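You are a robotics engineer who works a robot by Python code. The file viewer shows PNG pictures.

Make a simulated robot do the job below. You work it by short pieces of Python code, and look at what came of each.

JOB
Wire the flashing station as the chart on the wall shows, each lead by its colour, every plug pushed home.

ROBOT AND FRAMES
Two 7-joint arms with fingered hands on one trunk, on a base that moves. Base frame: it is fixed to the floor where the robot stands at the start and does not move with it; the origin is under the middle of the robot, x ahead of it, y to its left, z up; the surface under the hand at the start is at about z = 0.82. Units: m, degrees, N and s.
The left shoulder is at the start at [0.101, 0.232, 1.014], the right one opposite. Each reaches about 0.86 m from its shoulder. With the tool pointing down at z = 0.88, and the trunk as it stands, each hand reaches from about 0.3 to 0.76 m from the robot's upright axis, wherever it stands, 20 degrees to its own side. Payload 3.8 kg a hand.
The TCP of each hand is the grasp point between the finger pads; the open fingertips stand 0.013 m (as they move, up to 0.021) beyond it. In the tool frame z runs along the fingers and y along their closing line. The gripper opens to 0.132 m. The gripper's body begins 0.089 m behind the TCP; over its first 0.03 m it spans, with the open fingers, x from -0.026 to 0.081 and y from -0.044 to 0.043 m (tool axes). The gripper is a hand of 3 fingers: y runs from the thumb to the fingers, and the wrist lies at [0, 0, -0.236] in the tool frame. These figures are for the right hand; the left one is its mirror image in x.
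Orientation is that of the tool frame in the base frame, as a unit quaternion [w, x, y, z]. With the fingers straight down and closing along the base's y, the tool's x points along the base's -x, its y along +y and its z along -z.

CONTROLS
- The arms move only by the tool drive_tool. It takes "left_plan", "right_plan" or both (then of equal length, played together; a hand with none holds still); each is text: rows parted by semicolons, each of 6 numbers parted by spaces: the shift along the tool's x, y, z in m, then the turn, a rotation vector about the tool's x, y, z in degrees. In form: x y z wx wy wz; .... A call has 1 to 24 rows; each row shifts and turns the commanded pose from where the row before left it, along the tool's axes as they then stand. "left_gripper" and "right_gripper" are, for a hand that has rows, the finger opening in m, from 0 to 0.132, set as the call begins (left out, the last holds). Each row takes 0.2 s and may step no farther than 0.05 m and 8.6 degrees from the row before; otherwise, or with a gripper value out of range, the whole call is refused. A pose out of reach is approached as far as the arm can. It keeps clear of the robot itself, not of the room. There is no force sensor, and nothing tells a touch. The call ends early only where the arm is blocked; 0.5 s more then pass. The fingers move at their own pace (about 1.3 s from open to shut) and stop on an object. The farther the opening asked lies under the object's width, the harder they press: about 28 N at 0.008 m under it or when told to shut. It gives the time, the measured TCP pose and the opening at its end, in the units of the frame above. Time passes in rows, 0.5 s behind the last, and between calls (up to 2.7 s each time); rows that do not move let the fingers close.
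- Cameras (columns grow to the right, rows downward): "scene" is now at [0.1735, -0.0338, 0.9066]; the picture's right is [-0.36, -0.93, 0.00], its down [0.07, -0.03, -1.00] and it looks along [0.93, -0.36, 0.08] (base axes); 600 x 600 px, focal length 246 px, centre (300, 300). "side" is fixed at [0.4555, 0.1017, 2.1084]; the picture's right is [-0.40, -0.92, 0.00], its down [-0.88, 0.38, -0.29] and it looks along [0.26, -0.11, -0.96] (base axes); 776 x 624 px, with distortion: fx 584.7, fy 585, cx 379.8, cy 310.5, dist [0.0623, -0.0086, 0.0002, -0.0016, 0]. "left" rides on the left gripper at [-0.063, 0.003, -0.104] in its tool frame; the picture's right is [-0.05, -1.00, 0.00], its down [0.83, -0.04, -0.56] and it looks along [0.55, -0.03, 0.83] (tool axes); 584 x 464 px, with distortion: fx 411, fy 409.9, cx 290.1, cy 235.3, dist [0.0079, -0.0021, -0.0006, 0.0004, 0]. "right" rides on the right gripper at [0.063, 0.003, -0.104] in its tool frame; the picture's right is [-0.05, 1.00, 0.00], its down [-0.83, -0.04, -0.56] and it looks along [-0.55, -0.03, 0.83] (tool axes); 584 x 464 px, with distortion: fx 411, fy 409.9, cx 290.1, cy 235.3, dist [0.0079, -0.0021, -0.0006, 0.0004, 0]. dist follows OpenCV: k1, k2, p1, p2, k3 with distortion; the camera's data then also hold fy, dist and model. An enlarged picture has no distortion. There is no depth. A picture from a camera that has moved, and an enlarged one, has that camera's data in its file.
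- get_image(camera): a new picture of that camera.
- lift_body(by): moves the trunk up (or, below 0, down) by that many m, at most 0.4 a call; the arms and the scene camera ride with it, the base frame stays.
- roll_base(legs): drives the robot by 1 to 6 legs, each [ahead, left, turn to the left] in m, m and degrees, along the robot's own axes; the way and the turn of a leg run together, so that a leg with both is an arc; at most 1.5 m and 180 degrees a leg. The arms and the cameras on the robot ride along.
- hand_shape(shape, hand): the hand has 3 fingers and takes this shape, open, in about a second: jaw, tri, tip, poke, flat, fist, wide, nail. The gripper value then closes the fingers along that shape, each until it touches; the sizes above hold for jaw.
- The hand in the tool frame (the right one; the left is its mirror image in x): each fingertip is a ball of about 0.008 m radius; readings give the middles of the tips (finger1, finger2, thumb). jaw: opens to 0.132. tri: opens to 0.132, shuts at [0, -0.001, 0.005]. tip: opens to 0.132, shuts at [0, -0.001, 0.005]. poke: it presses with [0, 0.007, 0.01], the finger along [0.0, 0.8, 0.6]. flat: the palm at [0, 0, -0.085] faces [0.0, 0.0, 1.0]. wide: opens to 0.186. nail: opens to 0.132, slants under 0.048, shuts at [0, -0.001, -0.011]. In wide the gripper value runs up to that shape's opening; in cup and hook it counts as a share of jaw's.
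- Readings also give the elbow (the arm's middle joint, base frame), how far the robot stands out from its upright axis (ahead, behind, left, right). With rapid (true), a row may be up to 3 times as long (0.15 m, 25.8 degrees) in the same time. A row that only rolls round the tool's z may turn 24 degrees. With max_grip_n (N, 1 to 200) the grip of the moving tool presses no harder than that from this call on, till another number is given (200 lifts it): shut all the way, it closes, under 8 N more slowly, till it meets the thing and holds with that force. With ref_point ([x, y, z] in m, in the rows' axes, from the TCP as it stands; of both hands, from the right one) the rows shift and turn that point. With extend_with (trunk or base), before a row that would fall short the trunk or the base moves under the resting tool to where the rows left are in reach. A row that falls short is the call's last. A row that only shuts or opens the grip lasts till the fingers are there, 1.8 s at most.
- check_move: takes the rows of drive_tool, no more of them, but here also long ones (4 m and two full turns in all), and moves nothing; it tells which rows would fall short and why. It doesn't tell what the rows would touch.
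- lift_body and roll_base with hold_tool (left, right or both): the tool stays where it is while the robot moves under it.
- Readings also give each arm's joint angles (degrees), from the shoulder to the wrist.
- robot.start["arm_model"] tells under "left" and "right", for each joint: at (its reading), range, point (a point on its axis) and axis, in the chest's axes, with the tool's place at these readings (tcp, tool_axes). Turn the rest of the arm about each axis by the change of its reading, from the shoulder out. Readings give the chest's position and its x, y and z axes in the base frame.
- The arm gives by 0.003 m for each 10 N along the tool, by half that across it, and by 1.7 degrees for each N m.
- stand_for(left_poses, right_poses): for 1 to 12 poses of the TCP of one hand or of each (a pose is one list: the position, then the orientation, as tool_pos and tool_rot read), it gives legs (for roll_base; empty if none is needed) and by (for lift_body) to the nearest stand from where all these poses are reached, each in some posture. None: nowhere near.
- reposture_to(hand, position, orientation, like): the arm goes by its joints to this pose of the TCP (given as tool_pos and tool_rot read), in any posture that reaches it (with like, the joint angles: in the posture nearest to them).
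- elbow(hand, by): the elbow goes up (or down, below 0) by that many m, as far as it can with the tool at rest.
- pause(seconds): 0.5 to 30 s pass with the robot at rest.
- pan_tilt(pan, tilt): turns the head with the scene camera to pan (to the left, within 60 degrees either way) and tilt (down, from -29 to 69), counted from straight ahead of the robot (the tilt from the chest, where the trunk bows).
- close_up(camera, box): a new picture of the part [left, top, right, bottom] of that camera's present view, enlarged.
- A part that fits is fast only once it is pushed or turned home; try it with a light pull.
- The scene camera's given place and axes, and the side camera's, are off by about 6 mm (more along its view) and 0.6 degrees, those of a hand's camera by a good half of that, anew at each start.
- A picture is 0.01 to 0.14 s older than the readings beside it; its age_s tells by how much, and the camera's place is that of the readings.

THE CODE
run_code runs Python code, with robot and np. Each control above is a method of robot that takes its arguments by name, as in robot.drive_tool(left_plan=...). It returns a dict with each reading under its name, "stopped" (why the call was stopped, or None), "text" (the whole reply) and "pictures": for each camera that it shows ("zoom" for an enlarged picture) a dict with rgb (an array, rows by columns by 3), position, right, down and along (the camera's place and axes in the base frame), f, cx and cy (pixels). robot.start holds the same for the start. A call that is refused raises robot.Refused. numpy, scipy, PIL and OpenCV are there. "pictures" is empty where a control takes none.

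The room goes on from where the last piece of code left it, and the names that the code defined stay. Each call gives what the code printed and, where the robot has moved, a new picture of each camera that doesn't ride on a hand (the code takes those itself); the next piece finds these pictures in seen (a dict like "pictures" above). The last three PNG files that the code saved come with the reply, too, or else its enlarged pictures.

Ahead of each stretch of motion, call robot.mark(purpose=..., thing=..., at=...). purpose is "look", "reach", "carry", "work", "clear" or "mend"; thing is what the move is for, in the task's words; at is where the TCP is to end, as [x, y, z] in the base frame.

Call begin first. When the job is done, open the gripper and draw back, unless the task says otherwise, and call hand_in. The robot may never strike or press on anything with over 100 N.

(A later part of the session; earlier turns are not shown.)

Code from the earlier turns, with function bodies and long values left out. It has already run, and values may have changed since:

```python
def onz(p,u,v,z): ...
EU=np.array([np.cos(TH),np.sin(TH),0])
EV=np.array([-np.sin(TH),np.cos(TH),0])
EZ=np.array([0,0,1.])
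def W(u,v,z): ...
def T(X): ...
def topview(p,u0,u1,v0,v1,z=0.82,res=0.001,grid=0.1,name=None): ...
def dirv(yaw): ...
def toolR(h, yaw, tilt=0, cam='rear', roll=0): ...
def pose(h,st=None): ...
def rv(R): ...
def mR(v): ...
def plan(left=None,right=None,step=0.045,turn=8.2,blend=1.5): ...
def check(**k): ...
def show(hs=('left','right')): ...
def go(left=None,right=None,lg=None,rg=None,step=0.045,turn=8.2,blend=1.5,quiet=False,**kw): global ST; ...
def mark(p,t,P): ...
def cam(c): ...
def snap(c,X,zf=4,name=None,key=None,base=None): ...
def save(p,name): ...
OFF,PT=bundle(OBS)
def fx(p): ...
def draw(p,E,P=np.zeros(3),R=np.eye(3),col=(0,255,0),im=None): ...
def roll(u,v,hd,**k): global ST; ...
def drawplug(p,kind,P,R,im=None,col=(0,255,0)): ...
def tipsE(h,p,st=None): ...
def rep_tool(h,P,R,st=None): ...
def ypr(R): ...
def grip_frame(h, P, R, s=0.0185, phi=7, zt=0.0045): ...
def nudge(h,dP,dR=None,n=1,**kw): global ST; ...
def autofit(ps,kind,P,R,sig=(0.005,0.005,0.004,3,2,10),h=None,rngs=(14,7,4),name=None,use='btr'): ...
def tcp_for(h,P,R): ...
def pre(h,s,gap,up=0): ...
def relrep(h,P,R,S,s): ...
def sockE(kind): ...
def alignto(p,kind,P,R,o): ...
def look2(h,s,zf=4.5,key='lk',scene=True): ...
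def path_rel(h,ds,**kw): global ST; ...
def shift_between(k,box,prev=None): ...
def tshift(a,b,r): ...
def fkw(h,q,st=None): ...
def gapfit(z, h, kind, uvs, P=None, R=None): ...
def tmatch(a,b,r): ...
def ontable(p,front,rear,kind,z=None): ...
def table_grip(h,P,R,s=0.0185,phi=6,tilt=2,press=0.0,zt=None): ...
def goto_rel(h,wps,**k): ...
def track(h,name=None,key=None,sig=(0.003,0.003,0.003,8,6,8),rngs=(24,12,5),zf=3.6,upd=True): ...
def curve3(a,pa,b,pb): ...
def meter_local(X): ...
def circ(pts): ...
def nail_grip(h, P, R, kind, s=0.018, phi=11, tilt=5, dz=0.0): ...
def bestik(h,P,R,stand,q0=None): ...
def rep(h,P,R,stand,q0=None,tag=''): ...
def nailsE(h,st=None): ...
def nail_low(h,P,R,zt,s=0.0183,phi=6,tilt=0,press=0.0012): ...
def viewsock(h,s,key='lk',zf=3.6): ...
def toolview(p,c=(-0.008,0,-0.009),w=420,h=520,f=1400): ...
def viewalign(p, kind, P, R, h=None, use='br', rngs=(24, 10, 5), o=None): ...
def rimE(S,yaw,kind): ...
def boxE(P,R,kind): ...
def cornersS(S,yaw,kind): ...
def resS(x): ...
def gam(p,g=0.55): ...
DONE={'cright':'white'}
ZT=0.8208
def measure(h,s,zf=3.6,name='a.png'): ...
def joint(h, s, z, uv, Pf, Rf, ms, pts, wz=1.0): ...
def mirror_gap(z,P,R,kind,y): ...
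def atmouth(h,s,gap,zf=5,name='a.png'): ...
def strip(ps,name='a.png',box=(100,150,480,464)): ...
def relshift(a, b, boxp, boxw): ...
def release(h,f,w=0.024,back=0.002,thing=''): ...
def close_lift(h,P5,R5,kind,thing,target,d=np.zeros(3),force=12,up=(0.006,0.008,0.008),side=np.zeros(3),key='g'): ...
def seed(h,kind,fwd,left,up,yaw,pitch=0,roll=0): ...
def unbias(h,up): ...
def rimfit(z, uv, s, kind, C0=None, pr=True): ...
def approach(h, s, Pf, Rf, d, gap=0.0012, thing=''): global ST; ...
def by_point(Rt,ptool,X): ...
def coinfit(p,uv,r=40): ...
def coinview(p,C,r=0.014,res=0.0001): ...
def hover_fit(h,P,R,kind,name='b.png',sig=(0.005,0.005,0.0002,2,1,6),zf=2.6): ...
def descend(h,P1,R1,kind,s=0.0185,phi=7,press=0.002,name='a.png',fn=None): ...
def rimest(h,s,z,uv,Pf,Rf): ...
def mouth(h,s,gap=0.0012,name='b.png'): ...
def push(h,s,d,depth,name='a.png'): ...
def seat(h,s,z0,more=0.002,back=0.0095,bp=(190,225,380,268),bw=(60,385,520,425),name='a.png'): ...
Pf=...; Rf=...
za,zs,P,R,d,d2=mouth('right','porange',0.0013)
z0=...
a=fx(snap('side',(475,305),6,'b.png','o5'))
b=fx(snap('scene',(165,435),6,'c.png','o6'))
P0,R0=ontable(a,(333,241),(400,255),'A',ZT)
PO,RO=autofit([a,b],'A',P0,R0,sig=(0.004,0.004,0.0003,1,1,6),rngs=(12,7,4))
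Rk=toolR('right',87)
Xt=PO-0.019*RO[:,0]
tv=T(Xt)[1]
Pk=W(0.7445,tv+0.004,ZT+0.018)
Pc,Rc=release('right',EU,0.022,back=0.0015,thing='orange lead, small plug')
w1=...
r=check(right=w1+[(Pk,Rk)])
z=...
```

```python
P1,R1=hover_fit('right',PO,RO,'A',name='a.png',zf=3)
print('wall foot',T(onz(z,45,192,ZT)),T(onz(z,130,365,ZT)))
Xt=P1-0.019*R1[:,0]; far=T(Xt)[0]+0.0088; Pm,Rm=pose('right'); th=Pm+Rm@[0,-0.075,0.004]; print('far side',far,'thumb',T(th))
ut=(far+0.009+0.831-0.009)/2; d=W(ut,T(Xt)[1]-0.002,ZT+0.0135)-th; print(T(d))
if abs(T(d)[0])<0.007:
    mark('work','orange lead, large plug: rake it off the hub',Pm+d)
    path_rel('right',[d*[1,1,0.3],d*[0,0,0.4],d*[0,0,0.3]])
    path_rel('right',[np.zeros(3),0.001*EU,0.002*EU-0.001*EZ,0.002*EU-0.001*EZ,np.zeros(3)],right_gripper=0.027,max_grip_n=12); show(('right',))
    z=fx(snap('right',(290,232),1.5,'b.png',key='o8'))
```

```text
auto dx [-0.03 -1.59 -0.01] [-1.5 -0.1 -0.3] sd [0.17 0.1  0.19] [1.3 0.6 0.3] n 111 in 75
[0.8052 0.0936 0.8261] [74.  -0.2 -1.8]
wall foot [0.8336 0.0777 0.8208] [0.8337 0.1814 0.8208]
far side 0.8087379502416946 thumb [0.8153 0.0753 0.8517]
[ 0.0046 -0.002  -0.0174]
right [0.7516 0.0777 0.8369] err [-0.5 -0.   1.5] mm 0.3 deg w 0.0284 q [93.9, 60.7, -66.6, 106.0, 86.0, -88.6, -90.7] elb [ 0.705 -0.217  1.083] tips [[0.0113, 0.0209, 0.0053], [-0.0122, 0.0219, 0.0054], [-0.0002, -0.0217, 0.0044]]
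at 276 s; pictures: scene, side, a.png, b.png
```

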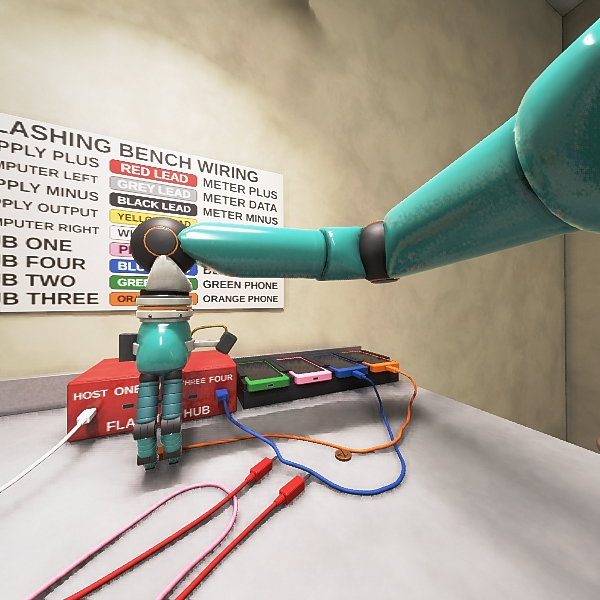

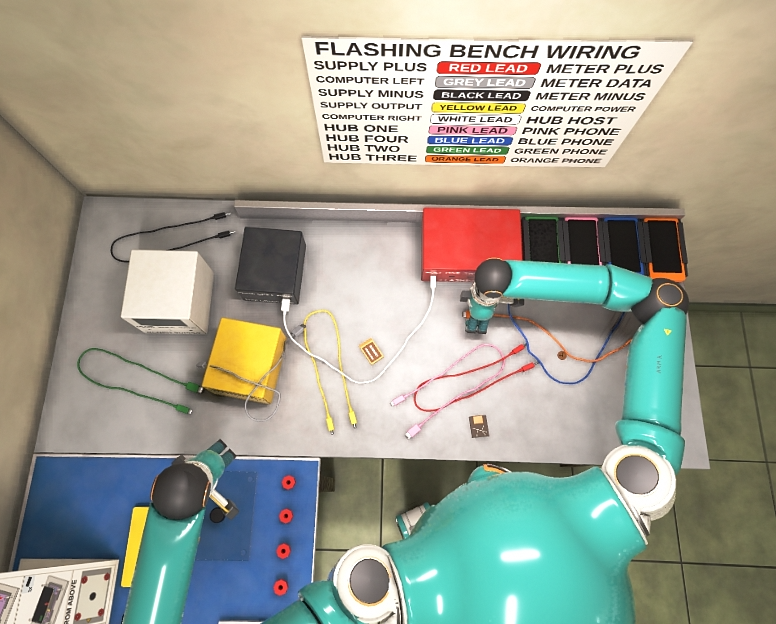

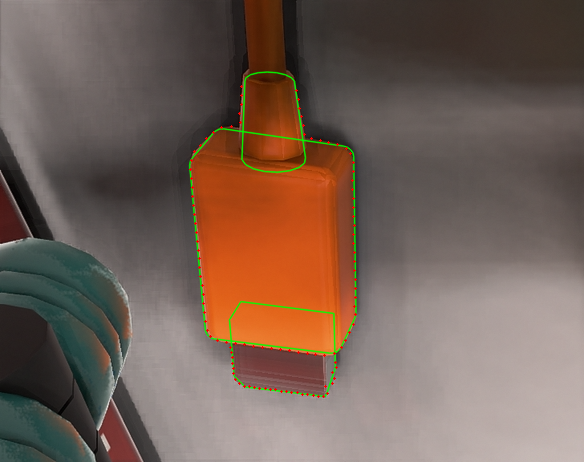

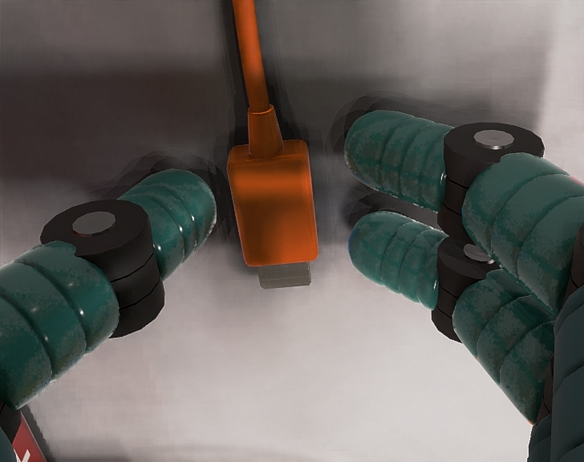

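```python
P0,R0=ontable(z,(283,259),(269,158),'A',ZT); P1,R1=hover_fit('right',P0,R0,'A',name='b.png')
def jaw_low(h,P,R,zt,s=0.0175,phi=7,tilt=0,press=0.002):
    sg=1 if h=='right' else -1; yaw=ypr(R)[0]; X=np.array(P)-s*dirv(yaw); X[2]=zt+0.0134-press
    return X,toolR(h,yaw+sg*phi,tilt)
Pg,Rg=jaw_low('right',P1,R1,ZT,s=0.0172,phi=5,press=0.0025); mark('reach','orange lead, large plug',Pg)
Pm,Rm=pose('right'); goto_rel('right',[(Pg*[1,1,0]+[0,0,Pm[2]-0.001],Rg,0.004),(Pg,Rg,0.004)],blend=0.4,turn=6)
z=fx(snap('right',(290,225),2.5,key='dn')); P5,R5=autofit(z,'A',P1,R1,h='right',sig=(0.004,0.004,0.002,2,1,5),rngs=(24,12,7,4),name='a.png'); rep_tool('right',P5,R5)
zs=fx(snap('scene',P1+0.005*EZ,6,'c.png'))
```

```text
auto dx [ 1.77 -0.47  0.1 ] [1.8 0.2 0.6] sd [0.19 0.09 0.2 ] [1.  0.7 0.3] n 106 in 77
[0.7534 0.0949 0.8259] [90.6  0.2  1.8]
rows 3 clock 276.7
right [0.7526 0.0782 0.8346] err [-1.5  0.4  4.4] mm 0.2 deg w 0.0288 q [94.7, 60.8, -68.1, 105.8, 85.9, -87.6, -99.0] elb [ 0.706 -0.215  1.084] tips [[0.0113, 0.0209, 0.0053], [-0.0122, 0.0219, 0.0054], [-0.0002, -0.0217, 0.0044]]
auto dx [-1.88  1.12  2.5 ] [-1.1  0.4 -0.1] sd [0.33 0.09 0.45] [1.1 0.6 0.2] n 107 in 93
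in hand: front face fwd/left/up mm [14.82 -1.16 -6.15] yaw/pitch(down+)/roll [-5.   0.6  1. ]
at 277 s; pictures: scene, side, b.png, a.png, c.png
```

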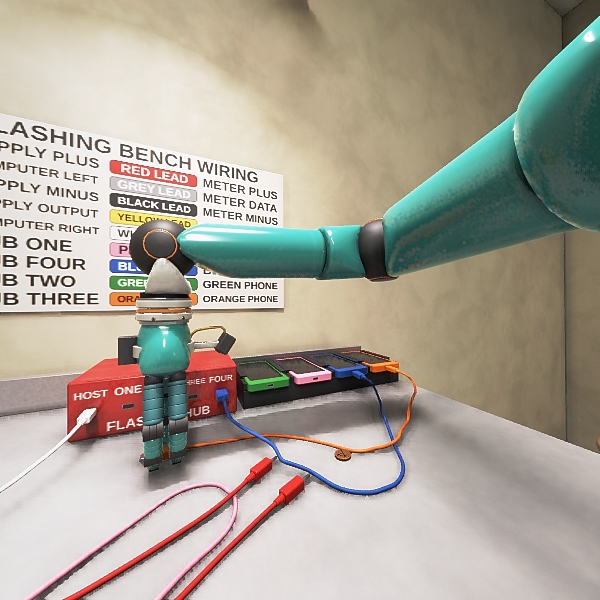

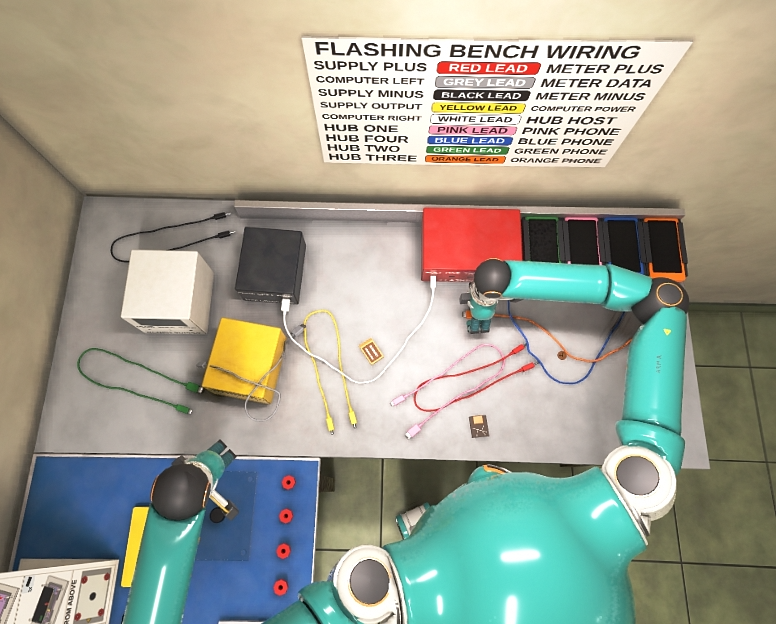

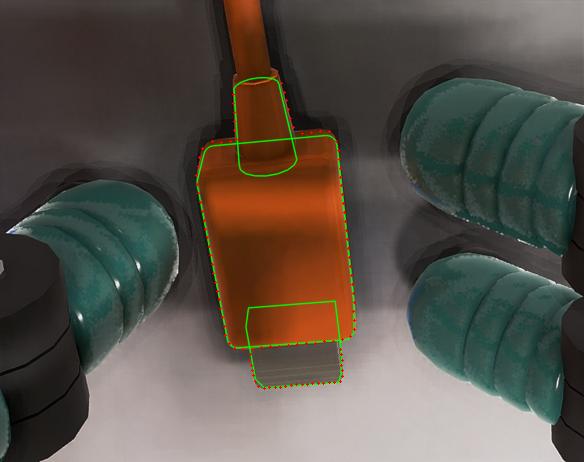

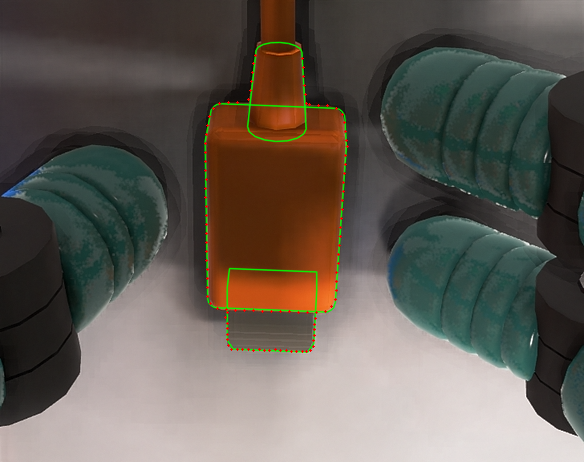

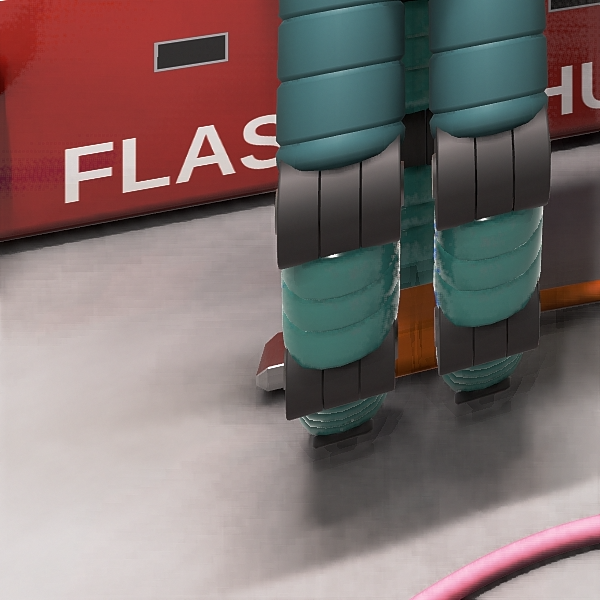

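```python
import inspect
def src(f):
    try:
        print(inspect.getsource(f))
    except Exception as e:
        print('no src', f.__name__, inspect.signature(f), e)
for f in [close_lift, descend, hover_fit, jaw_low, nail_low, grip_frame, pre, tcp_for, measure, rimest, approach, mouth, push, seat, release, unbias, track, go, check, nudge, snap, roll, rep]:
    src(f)
```

```text
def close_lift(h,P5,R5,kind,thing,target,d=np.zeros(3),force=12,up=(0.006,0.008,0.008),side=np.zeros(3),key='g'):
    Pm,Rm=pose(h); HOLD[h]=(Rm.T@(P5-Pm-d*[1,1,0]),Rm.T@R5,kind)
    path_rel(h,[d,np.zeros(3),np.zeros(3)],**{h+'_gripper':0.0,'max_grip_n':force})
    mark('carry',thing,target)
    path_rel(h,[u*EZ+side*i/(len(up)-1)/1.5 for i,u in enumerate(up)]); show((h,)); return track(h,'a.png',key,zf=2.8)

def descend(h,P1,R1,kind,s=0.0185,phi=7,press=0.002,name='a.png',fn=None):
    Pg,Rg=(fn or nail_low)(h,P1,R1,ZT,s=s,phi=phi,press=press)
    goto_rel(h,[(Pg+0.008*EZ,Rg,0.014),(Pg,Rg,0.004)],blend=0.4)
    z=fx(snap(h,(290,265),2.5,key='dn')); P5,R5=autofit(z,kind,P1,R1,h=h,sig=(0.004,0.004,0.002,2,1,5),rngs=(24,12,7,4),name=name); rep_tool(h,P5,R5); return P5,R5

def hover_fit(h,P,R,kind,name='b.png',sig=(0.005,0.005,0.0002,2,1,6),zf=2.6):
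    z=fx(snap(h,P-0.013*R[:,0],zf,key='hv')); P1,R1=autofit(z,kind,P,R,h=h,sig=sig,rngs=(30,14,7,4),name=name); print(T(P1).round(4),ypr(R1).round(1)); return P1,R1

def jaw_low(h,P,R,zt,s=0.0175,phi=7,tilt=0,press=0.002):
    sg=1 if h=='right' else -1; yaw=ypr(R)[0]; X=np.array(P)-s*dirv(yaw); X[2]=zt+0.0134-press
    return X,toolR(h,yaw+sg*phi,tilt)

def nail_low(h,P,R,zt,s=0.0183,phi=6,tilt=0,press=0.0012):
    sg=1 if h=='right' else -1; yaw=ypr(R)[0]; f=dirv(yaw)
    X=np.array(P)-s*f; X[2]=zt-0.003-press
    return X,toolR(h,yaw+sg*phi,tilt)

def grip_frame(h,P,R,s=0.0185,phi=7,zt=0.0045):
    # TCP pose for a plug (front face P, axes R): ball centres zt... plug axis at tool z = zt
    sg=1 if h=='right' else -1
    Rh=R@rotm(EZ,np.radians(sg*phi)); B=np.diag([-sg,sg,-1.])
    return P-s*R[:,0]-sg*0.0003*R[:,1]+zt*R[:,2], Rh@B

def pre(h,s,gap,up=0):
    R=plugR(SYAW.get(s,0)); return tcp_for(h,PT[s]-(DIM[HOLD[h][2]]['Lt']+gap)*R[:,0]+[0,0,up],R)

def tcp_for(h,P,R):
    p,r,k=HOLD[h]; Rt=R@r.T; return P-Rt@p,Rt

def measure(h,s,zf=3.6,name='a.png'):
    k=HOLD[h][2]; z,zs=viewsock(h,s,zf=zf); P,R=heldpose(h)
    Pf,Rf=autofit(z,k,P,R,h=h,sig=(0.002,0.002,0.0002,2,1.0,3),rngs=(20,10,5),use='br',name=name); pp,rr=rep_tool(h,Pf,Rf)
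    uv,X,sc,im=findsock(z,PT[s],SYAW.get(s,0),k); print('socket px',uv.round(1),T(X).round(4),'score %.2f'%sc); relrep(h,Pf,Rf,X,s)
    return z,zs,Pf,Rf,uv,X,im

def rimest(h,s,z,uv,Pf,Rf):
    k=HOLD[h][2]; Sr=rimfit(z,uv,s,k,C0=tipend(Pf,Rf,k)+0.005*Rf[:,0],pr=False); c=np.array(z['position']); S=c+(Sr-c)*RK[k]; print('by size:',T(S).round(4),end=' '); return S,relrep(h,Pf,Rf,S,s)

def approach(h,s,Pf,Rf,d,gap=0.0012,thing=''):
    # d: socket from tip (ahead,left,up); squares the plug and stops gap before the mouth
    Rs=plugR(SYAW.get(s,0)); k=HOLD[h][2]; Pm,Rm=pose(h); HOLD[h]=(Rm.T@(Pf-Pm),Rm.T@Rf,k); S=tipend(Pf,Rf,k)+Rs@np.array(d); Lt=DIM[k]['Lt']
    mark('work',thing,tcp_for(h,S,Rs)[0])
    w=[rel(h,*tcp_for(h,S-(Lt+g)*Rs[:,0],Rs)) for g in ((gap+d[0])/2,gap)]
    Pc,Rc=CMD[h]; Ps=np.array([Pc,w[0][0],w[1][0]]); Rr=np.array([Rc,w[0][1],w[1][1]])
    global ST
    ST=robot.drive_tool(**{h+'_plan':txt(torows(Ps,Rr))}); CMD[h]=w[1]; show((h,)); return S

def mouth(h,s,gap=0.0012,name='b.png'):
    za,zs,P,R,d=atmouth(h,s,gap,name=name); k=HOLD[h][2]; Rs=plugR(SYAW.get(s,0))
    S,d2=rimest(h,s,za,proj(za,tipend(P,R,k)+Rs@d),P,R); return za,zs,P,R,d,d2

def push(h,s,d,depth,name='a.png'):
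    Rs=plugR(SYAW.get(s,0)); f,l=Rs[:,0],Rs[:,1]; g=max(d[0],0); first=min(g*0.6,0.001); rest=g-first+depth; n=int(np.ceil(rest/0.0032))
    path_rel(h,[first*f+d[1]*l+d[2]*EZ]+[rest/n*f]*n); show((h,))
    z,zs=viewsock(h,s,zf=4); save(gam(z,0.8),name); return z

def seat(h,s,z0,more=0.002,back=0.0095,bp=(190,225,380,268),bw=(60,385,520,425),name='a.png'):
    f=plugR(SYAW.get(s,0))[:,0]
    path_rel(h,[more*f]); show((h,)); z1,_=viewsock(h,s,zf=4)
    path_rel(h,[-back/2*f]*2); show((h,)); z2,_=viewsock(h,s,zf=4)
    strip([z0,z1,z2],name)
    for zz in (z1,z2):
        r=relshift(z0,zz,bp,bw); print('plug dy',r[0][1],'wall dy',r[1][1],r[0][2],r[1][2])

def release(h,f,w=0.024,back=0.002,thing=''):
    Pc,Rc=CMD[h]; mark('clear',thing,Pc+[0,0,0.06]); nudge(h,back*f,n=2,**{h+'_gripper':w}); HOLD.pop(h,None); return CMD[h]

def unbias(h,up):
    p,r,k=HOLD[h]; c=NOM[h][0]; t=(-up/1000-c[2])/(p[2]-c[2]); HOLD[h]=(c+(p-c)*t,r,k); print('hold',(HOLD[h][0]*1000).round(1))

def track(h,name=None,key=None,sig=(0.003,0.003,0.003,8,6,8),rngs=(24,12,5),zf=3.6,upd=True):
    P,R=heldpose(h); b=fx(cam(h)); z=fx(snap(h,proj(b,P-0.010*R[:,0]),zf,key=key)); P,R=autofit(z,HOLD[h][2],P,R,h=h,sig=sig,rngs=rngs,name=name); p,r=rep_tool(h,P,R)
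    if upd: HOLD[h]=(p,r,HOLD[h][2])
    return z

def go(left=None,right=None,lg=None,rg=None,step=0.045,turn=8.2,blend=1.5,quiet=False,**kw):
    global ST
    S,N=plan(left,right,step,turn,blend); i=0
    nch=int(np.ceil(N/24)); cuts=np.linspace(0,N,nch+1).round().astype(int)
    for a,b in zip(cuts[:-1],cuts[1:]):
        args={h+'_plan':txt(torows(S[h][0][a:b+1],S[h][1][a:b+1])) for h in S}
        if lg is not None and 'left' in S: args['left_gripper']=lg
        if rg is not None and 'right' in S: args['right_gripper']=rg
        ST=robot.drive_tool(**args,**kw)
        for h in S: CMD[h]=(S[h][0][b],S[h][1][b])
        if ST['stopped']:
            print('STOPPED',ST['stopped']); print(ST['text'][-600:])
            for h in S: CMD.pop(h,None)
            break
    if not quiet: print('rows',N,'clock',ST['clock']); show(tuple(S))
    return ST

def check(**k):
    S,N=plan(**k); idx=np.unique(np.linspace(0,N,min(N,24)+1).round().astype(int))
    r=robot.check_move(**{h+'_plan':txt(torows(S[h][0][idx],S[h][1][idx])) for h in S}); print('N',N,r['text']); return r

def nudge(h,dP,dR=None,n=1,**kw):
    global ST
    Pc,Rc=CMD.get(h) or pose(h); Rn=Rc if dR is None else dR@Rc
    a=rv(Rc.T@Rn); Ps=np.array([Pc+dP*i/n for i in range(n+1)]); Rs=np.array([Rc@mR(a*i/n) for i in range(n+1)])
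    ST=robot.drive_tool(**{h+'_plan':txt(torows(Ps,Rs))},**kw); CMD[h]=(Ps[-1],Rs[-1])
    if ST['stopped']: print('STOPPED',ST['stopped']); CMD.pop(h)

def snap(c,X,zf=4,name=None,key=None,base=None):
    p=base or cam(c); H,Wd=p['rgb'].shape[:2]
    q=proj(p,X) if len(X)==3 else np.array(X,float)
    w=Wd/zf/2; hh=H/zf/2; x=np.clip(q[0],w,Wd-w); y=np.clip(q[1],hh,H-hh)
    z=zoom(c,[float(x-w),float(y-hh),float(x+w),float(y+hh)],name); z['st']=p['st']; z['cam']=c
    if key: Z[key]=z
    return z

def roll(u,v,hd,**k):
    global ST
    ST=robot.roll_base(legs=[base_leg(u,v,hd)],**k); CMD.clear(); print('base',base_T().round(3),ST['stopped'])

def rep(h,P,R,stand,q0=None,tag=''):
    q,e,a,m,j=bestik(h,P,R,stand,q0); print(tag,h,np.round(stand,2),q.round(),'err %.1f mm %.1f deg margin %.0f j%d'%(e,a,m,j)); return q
at 277 s; pictures: none, as the robot has not moved
```

```python
z=fx(snap('right',(290,265),2.0,name='a.png'))
c=cam('side'); save(c,'b.png')
c2=cam('right'); save(c2,'c.png')
show(('right','left'))
print(T(P5),ypr(R5)); rep_tool('right',P5,R5)
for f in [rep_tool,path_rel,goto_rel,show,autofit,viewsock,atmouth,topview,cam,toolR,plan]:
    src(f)
```

```text
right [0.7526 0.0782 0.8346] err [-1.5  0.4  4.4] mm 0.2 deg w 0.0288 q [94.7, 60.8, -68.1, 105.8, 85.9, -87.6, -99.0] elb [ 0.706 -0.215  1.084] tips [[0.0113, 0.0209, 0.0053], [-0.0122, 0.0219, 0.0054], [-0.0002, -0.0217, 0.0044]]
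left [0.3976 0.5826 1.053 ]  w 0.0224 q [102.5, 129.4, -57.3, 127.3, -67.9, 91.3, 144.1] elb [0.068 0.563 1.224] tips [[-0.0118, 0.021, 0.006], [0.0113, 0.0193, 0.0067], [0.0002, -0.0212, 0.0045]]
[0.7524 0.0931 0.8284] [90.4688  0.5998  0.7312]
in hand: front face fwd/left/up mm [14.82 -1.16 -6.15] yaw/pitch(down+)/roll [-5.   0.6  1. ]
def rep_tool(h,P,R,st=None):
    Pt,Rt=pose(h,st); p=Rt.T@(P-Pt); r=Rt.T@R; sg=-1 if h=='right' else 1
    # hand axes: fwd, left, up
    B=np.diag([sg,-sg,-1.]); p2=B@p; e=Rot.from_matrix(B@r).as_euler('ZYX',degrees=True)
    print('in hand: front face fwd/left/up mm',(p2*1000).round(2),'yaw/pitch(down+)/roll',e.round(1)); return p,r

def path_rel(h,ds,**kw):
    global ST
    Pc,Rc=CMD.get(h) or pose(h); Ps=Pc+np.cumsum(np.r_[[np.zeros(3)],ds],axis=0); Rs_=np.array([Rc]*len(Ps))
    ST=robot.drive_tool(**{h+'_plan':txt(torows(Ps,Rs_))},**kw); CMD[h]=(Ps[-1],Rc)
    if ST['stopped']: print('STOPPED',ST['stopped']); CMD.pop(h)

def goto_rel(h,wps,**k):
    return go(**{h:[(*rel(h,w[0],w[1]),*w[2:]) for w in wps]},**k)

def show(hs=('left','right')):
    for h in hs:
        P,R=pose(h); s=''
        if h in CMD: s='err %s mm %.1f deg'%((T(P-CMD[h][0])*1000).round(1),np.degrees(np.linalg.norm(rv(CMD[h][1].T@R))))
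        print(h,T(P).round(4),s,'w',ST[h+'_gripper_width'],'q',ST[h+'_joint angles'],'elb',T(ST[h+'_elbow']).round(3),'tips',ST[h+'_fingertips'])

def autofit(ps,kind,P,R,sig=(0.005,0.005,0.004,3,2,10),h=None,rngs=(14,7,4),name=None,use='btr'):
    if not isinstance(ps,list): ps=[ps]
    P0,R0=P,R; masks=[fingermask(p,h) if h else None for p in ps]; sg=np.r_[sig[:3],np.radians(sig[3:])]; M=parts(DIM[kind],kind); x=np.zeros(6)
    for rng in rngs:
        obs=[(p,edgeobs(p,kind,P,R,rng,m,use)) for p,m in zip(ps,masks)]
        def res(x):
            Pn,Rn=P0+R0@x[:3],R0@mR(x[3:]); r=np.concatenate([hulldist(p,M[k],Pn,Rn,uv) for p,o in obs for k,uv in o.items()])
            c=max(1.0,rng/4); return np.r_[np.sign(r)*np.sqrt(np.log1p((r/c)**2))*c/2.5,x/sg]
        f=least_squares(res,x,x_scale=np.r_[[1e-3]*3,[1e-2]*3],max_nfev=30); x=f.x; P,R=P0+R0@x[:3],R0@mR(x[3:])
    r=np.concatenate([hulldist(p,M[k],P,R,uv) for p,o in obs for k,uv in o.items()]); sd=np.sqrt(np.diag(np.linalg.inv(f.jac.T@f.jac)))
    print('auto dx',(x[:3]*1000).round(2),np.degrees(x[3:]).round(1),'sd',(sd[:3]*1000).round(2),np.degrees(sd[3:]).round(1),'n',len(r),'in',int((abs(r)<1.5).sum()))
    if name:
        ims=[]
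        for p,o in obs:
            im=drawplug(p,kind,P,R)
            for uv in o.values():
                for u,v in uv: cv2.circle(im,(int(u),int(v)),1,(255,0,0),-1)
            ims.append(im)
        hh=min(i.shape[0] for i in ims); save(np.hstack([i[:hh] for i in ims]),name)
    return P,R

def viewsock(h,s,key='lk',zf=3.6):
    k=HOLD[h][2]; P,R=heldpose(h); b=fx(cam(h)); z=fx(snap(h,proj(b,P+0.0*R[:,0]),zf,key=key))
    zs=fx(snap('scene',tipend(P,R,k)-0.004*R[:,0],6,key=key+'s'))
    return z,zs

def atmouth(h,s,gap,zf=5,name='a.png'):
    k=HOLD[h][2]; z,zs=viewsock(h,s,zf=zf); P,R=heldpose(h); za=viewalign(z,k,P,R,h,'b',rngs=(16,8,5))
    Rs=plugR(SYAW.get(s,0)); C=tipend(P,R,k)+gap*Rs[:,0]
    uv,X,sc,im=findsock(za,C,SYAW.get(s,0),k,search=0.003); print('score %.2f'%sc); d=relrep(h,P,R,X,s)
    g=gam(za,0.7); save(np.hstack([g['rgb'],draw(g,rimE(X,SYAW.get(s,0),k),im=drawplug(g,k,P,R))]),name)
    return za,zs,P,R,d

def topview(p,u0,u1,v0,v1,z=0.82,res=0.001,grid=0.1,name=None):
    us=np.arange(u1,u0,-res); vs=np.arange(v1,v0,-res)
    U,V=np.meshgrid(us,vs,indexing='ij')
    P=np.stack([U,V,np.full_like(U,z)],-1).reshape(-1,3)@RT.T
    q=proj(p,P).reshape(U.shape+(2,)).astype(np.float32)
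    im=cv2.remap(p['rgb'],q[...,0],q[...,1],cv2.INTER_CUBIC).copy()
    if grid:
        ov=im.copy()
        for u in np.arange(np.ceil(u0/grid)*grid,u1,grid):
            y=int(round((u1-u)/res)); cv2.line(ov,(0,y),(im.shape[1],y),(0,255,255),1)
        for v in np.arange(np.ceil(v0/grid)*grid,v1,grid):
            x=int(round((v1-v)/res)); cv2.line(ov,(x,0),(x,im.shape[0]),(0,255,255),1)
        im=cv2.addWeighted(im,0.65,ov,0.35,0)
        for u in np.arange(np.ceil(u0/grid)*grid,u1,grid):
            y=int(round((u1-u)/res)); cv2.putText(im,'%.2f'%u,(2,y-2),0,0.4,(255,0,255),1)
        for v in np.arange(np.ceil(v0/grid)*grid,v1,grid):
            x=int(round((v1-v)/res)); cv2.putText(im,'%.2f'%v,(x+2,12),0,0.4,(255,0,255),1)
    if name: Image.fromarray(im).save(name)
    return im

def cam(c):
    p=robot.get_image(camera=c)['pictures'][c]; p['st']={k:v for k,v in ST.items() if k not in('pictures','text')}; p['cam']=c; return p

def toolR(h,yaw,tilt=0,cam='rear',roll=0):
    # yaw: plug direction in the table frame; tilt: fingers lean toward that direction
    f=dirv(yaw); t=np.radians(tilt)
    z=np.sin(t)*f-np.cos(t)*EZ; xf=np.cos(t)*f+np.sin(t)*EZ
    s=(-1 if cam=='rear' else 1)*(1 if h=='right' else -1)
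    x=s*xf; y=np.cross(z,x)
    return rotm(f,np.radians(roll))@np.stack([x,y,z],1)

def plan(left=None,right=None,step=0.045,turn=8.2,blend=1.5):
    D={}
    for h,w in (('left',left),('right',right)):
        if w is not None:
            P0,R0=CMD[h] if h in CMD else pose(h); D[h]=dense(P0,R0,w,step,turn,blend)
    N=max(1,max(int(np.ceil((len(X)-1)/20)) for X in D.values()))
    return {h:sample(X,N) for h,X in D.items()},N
at 277 s; pictures: a.png, b.png, c.png
```

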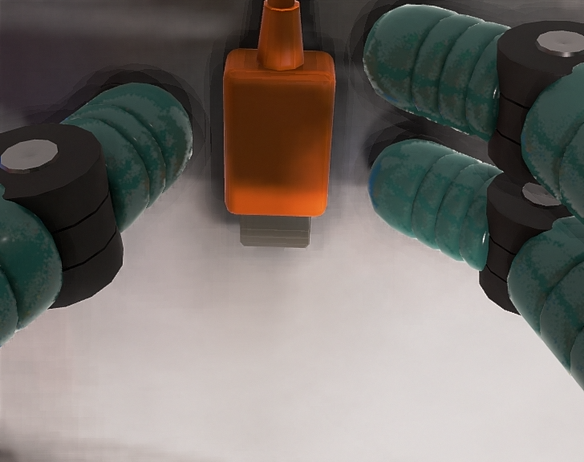

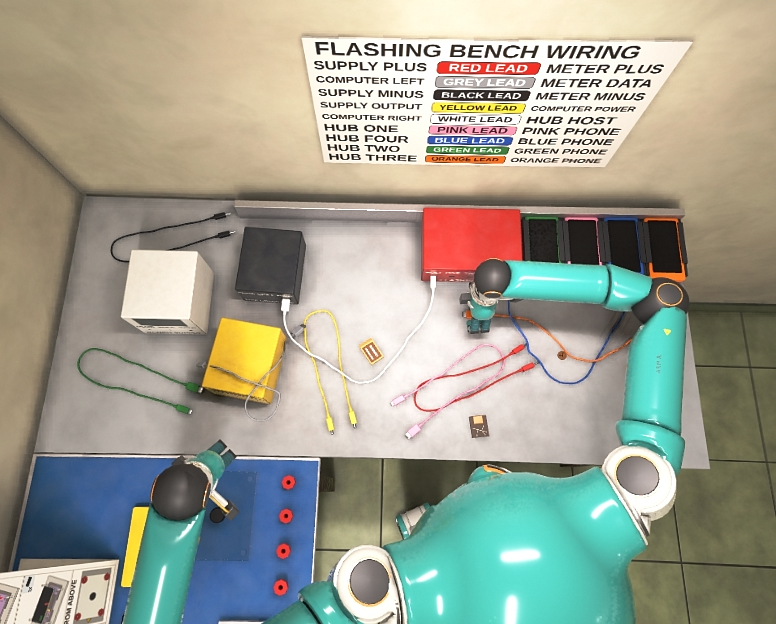

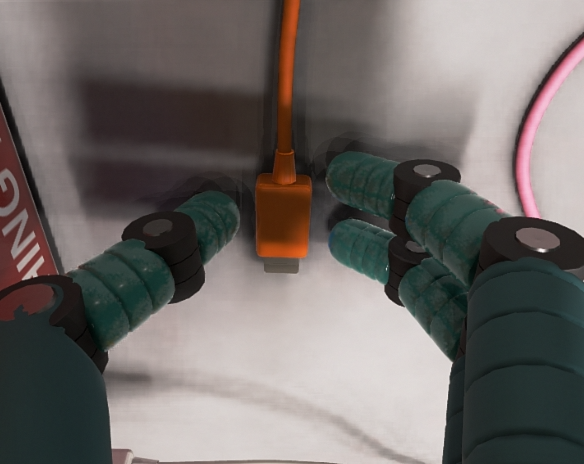

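```python
mark('reach','orange lead, large plug',pose('right')[0])
d=-0.0012*dirv(90.5)+0.0015*EZ
z=close_lift('right',P5,R5,'A','orange lead, large plug',PT['three'],d=d,force=12,key='oa')
zs=fx(snap('scene',pose('right')[0],5,name='b.png'))
```

```text
right [0.754  0.0767 0.8549] err [-0.1  0.1  1.2] mm 0.3 deg w 0.0146 q [96.3, 61.7, -66.7, 106.5, 87.8, -89.6, -98.7] elb [ 0.705 -0.219  1.094] tips [[0.0123, 0.0157, 0.0055], [-0.0116, 0.0145, 0.0048], [0.0002, -0.0154, 0.0039]]
auto dx [-1.    0.65  0.65] [-2.2 -0.3  0.7] sd [0.45 0.08 0.58] [1.3 0.7 0.2] n 89 in 76
in hand: front face fwd/left/up mm [15.08 -0.53 -5.48] yaw/pitch(down+)/roll [-4.2  0.2 -1.2]
at 279 s; pictures: scene, side, a.png, b.png
```

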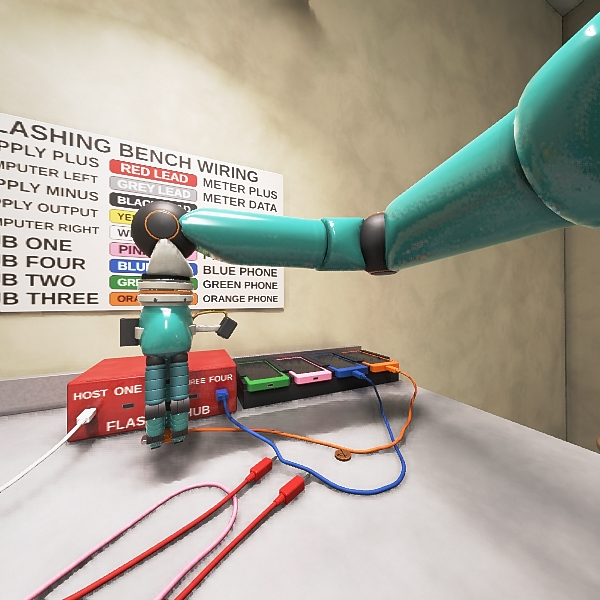

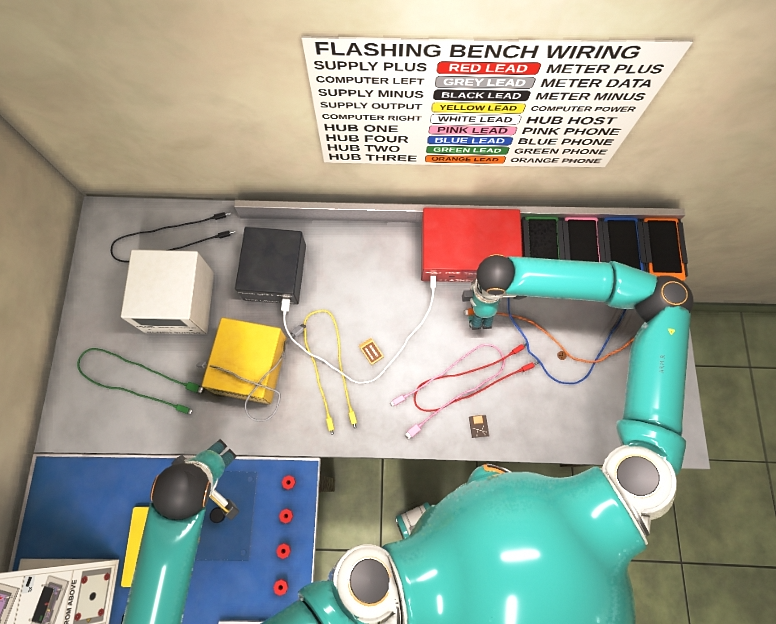

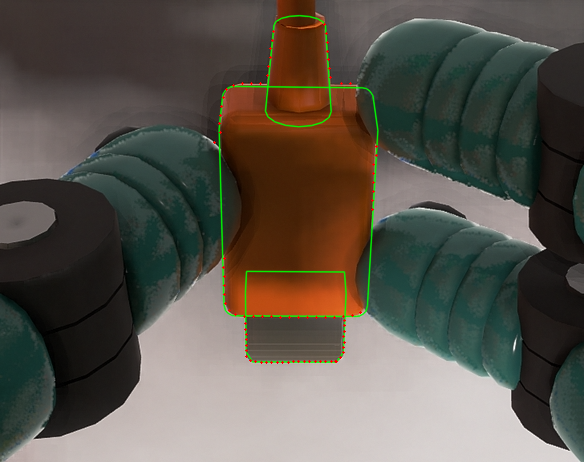

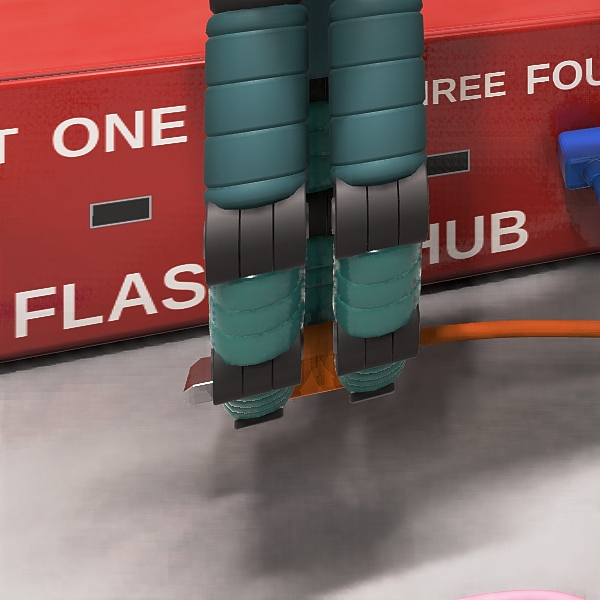

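```python
unbias('right',-7.6)
Pp,Rp=pre('right','three',0.008)
P0,R0=pose('right'); print(T(Pp))
Rmid=R0@mR(rv(R0.T@Rp)*0.8)
w=[(Pp-0.022*EU+0.004*EV+0.003*EZ,Rmid),(Pp-0.008*EU,Rp,0.012),(Pp,Rp,0.006)]
check(right=w)
```

```text
hold [-16.6  -0.6   7.6]
[0.7963 0.046  0.8685]
N 15 every row is in reach
right fingertips at the last pose, as now bent (base frame): [[0.735, -0.273, 0.865], [0.757, -0.283, 0.865], [0.736, -0.306, 0.865]]
at 279 s; pictures: scene, side
```

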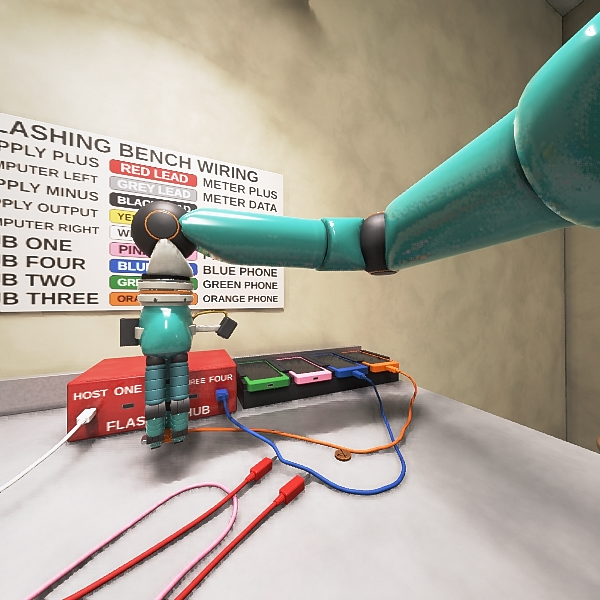

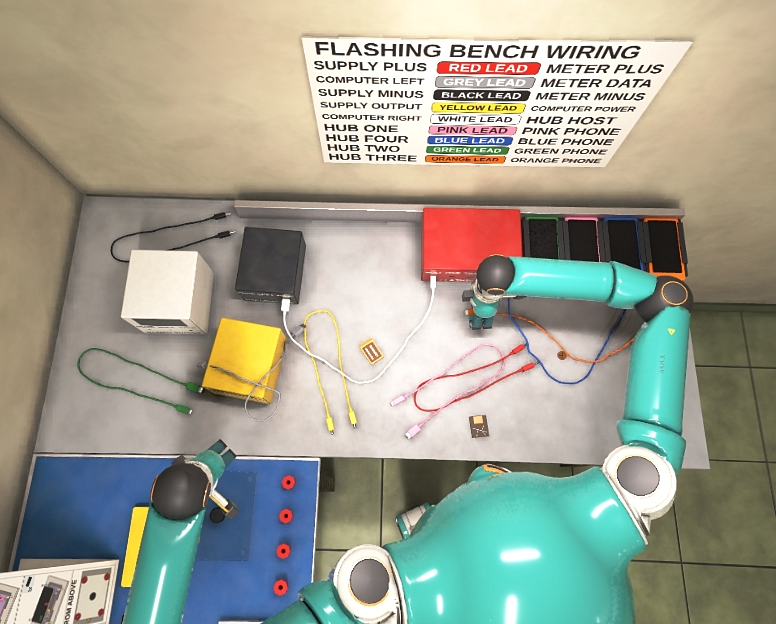

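```python
mark('carry','orange lead, large plug',Pp)
go(right=w,blend=0.8)
z,zs,Pf,Rf,uv,X,im=measure('right','three')
S,d=rimest('right','three',z,uv,Pf,Rf)
save(zs,'b.png'); save(im,'c.png')
```

```text
rows 14 clock 281.9
right [0.7939 0.0454 0.8691] err [-2.4 -0.6  0.6] mm 0.3 deg w 0.0146 q [94.9, 66.0, -64.7, 101.1, 89.7, -89.2, -17.6] elb [ 0.694 -0.241  1.1  ] tips [[0.0123, 0.0157, 0.0055], [-0.0116, 0.0145, 0.0048], [0.0002, -0.0154, 0.0039]]
auto dx [ 0.2  -0.03  0.04] [-0.4  0.3  0.3] sd [0.18 0.18 0.19] [1.2 0.9 0.5] n 46 in 39
in hand: front face fwd/left/up mm [16.79 -0.64 -7.56] yaw/pitch(down+)/roll [-3.9  0.5 -1.7]
socket px [287.5 395.9] [0.8309 0.0462 0.8625] score 1.67
socket from tip: ahead/left/up mm [10.25 -0.16  0.96] plug yaw/pitch/roll [ 0.6  0.3 -0.5]
by size: [0.8321 0.0461 0.8611] socket from tip: ahead/left/up mm [11.46 -0.23 -0.43] plug yaw/pitch/roll [ 0.6  0.3 -0.5]
at 282 s; pictures: scene, side, a.png, b.png, c.png
```

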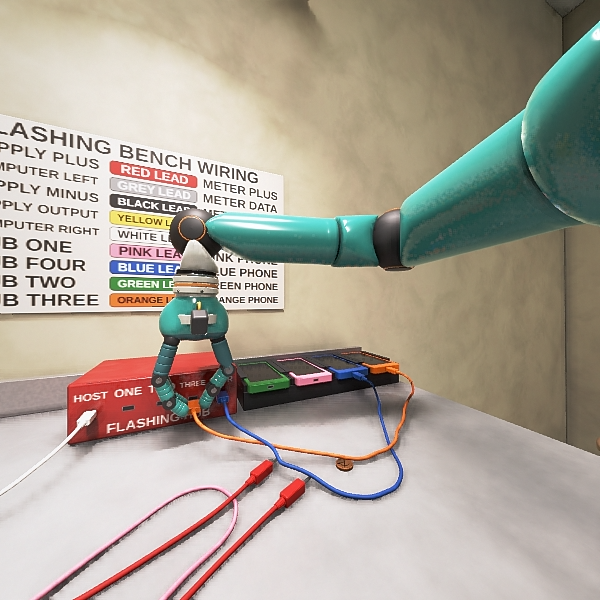

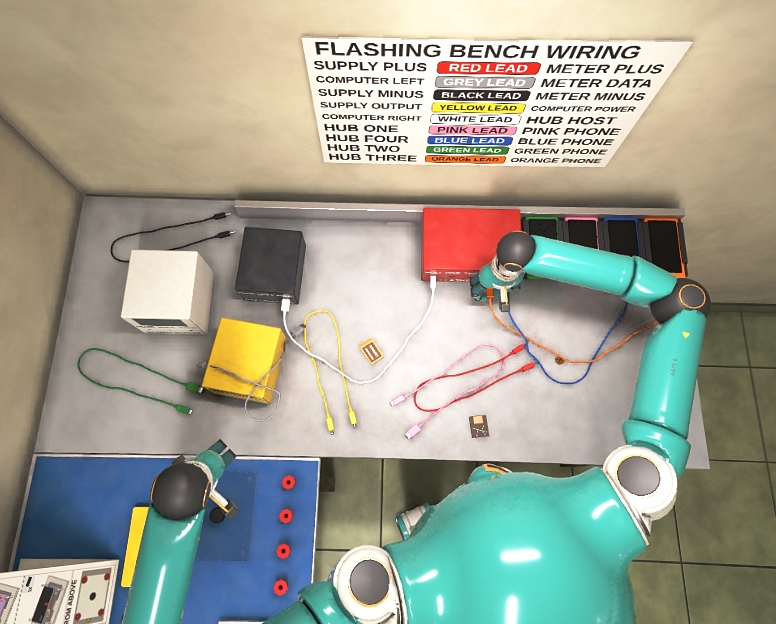

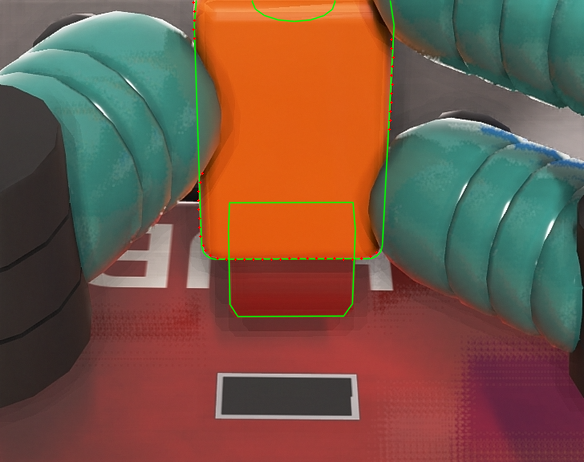

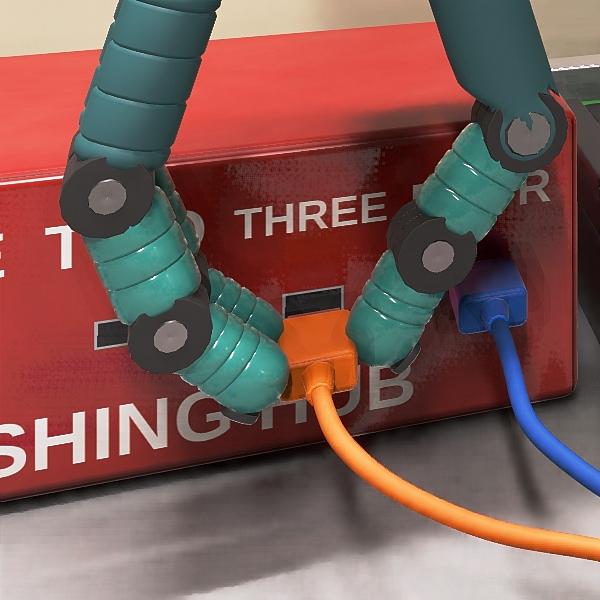

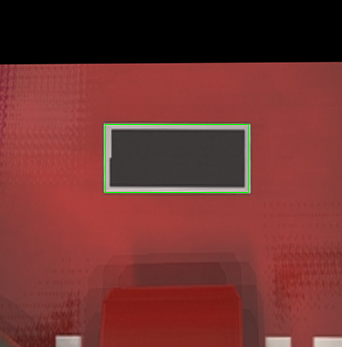

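```python
d=np.array([0.0111,-0.0002,0.0000])
S=approach('right','three',Pf,Rf,d,gap=0.0014,thing='orange lead, large plug')
za,zs,P,R,d1,d2=mouth('right','three',0.0014)
save(zs,'c.png')
```

```text
right [0.8038 0.0457 0.8692] err [-2.2 -0.3  0.8] mm 0.2 deg w 0.0146 q [94.7, 65.8, -64.4, 99.1, 89.4, -88.6, -18.7] elb [ 0.696 -0.243  1.103] tips [[0.0123, 0.0157, 0.0055], [-0.0116, 0.0145, 0.0048], [0.0002, -0.0154, 0.0039]]
shift [0.7 0.1] n 52 in 39
score 0.93
socket from tip: ahead/left/up mm [ 1.4  -0.15 -1.25] plug yaw/pitch/roll [-0.2  0.   0.2]
by size: [0.8307 0.0464 0.8619] socket from tip: ahead/left/up mm [0.03 0.05 0.06] plug yaw/pitch/roll [-0.2  0.   0.2]
at 283 s; pictures: scene, side, b.png, c.png
```

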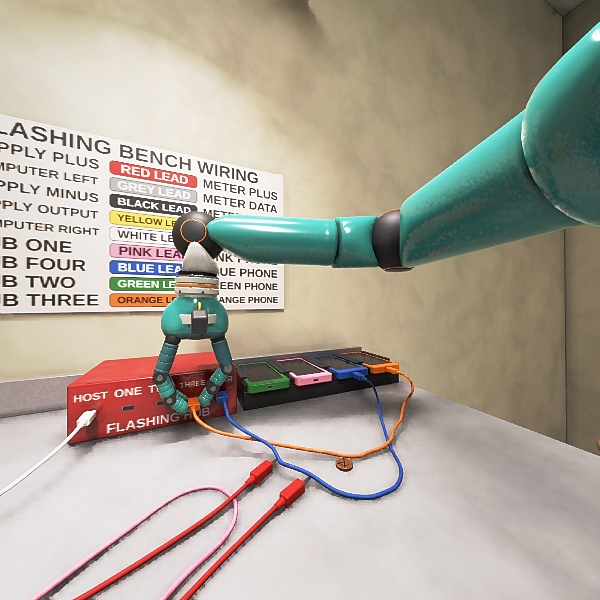

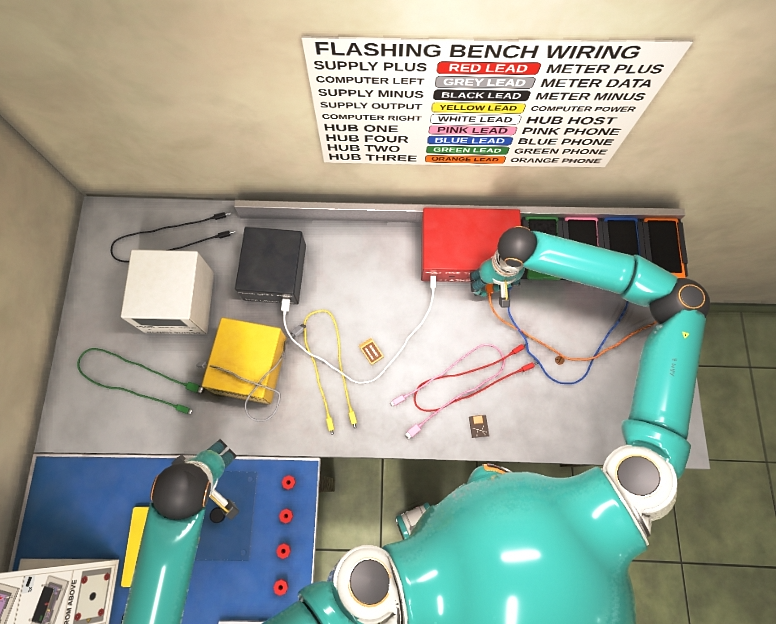

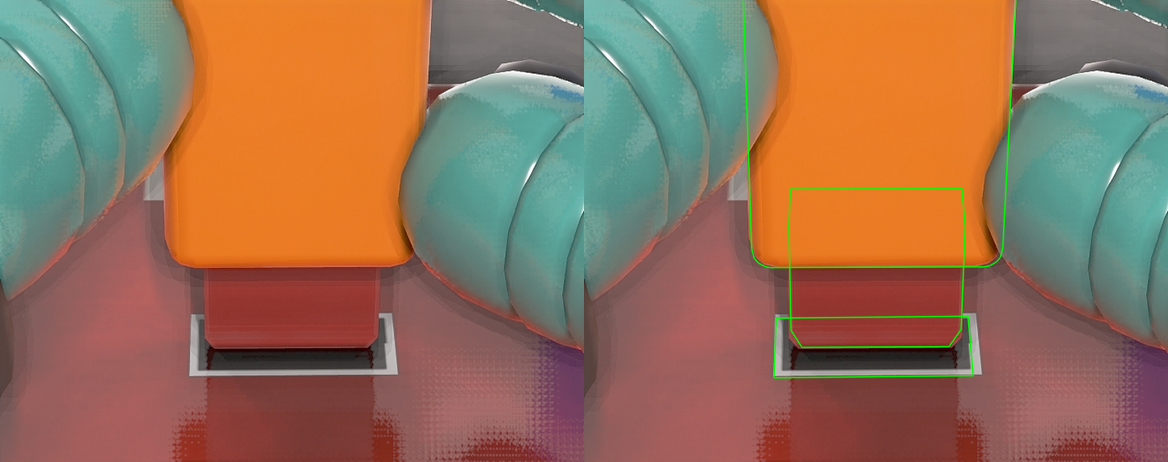

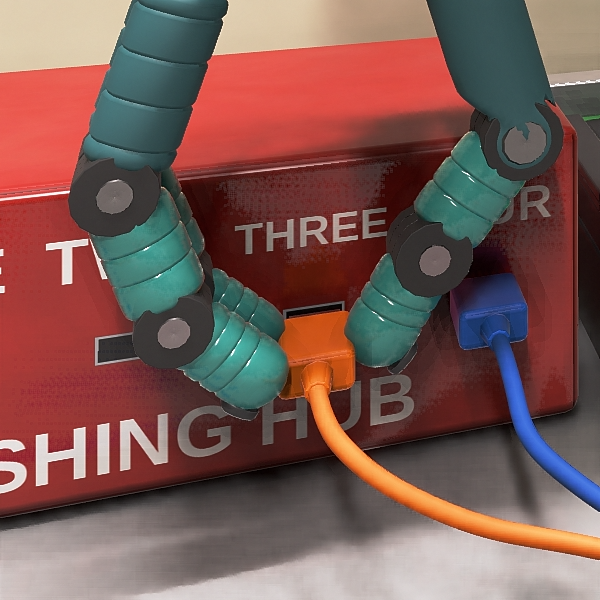

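```python
dd=0.3*np.array(d1)+0.7*np.array(d2); print(dd*1000)
z0=push('right','three',dd,0.0088)
zs=fx(snap('scene',PT['three']-0.015*EU,6,name='b.png'))
```

```text
[ 0.4389 -0.0107 -0.332 ]
right [0.8101 0.0462 0.8681] err [-5.1  0.2  0.1] mm 0.4 deg w 0.0145 q [94.9, 65.1, -64.4, 97.2, 89.5, -88.9, -20.1] elb [ 0.697 -0.238  1.098] tips [[0.0123, 0.0157, 0.0055], [-0.0116, 0.0145, 0.0048], [0.0002, -0.0154, 0.0039]]
at 284 s; pictures: scene, side, a.png, b.png
```

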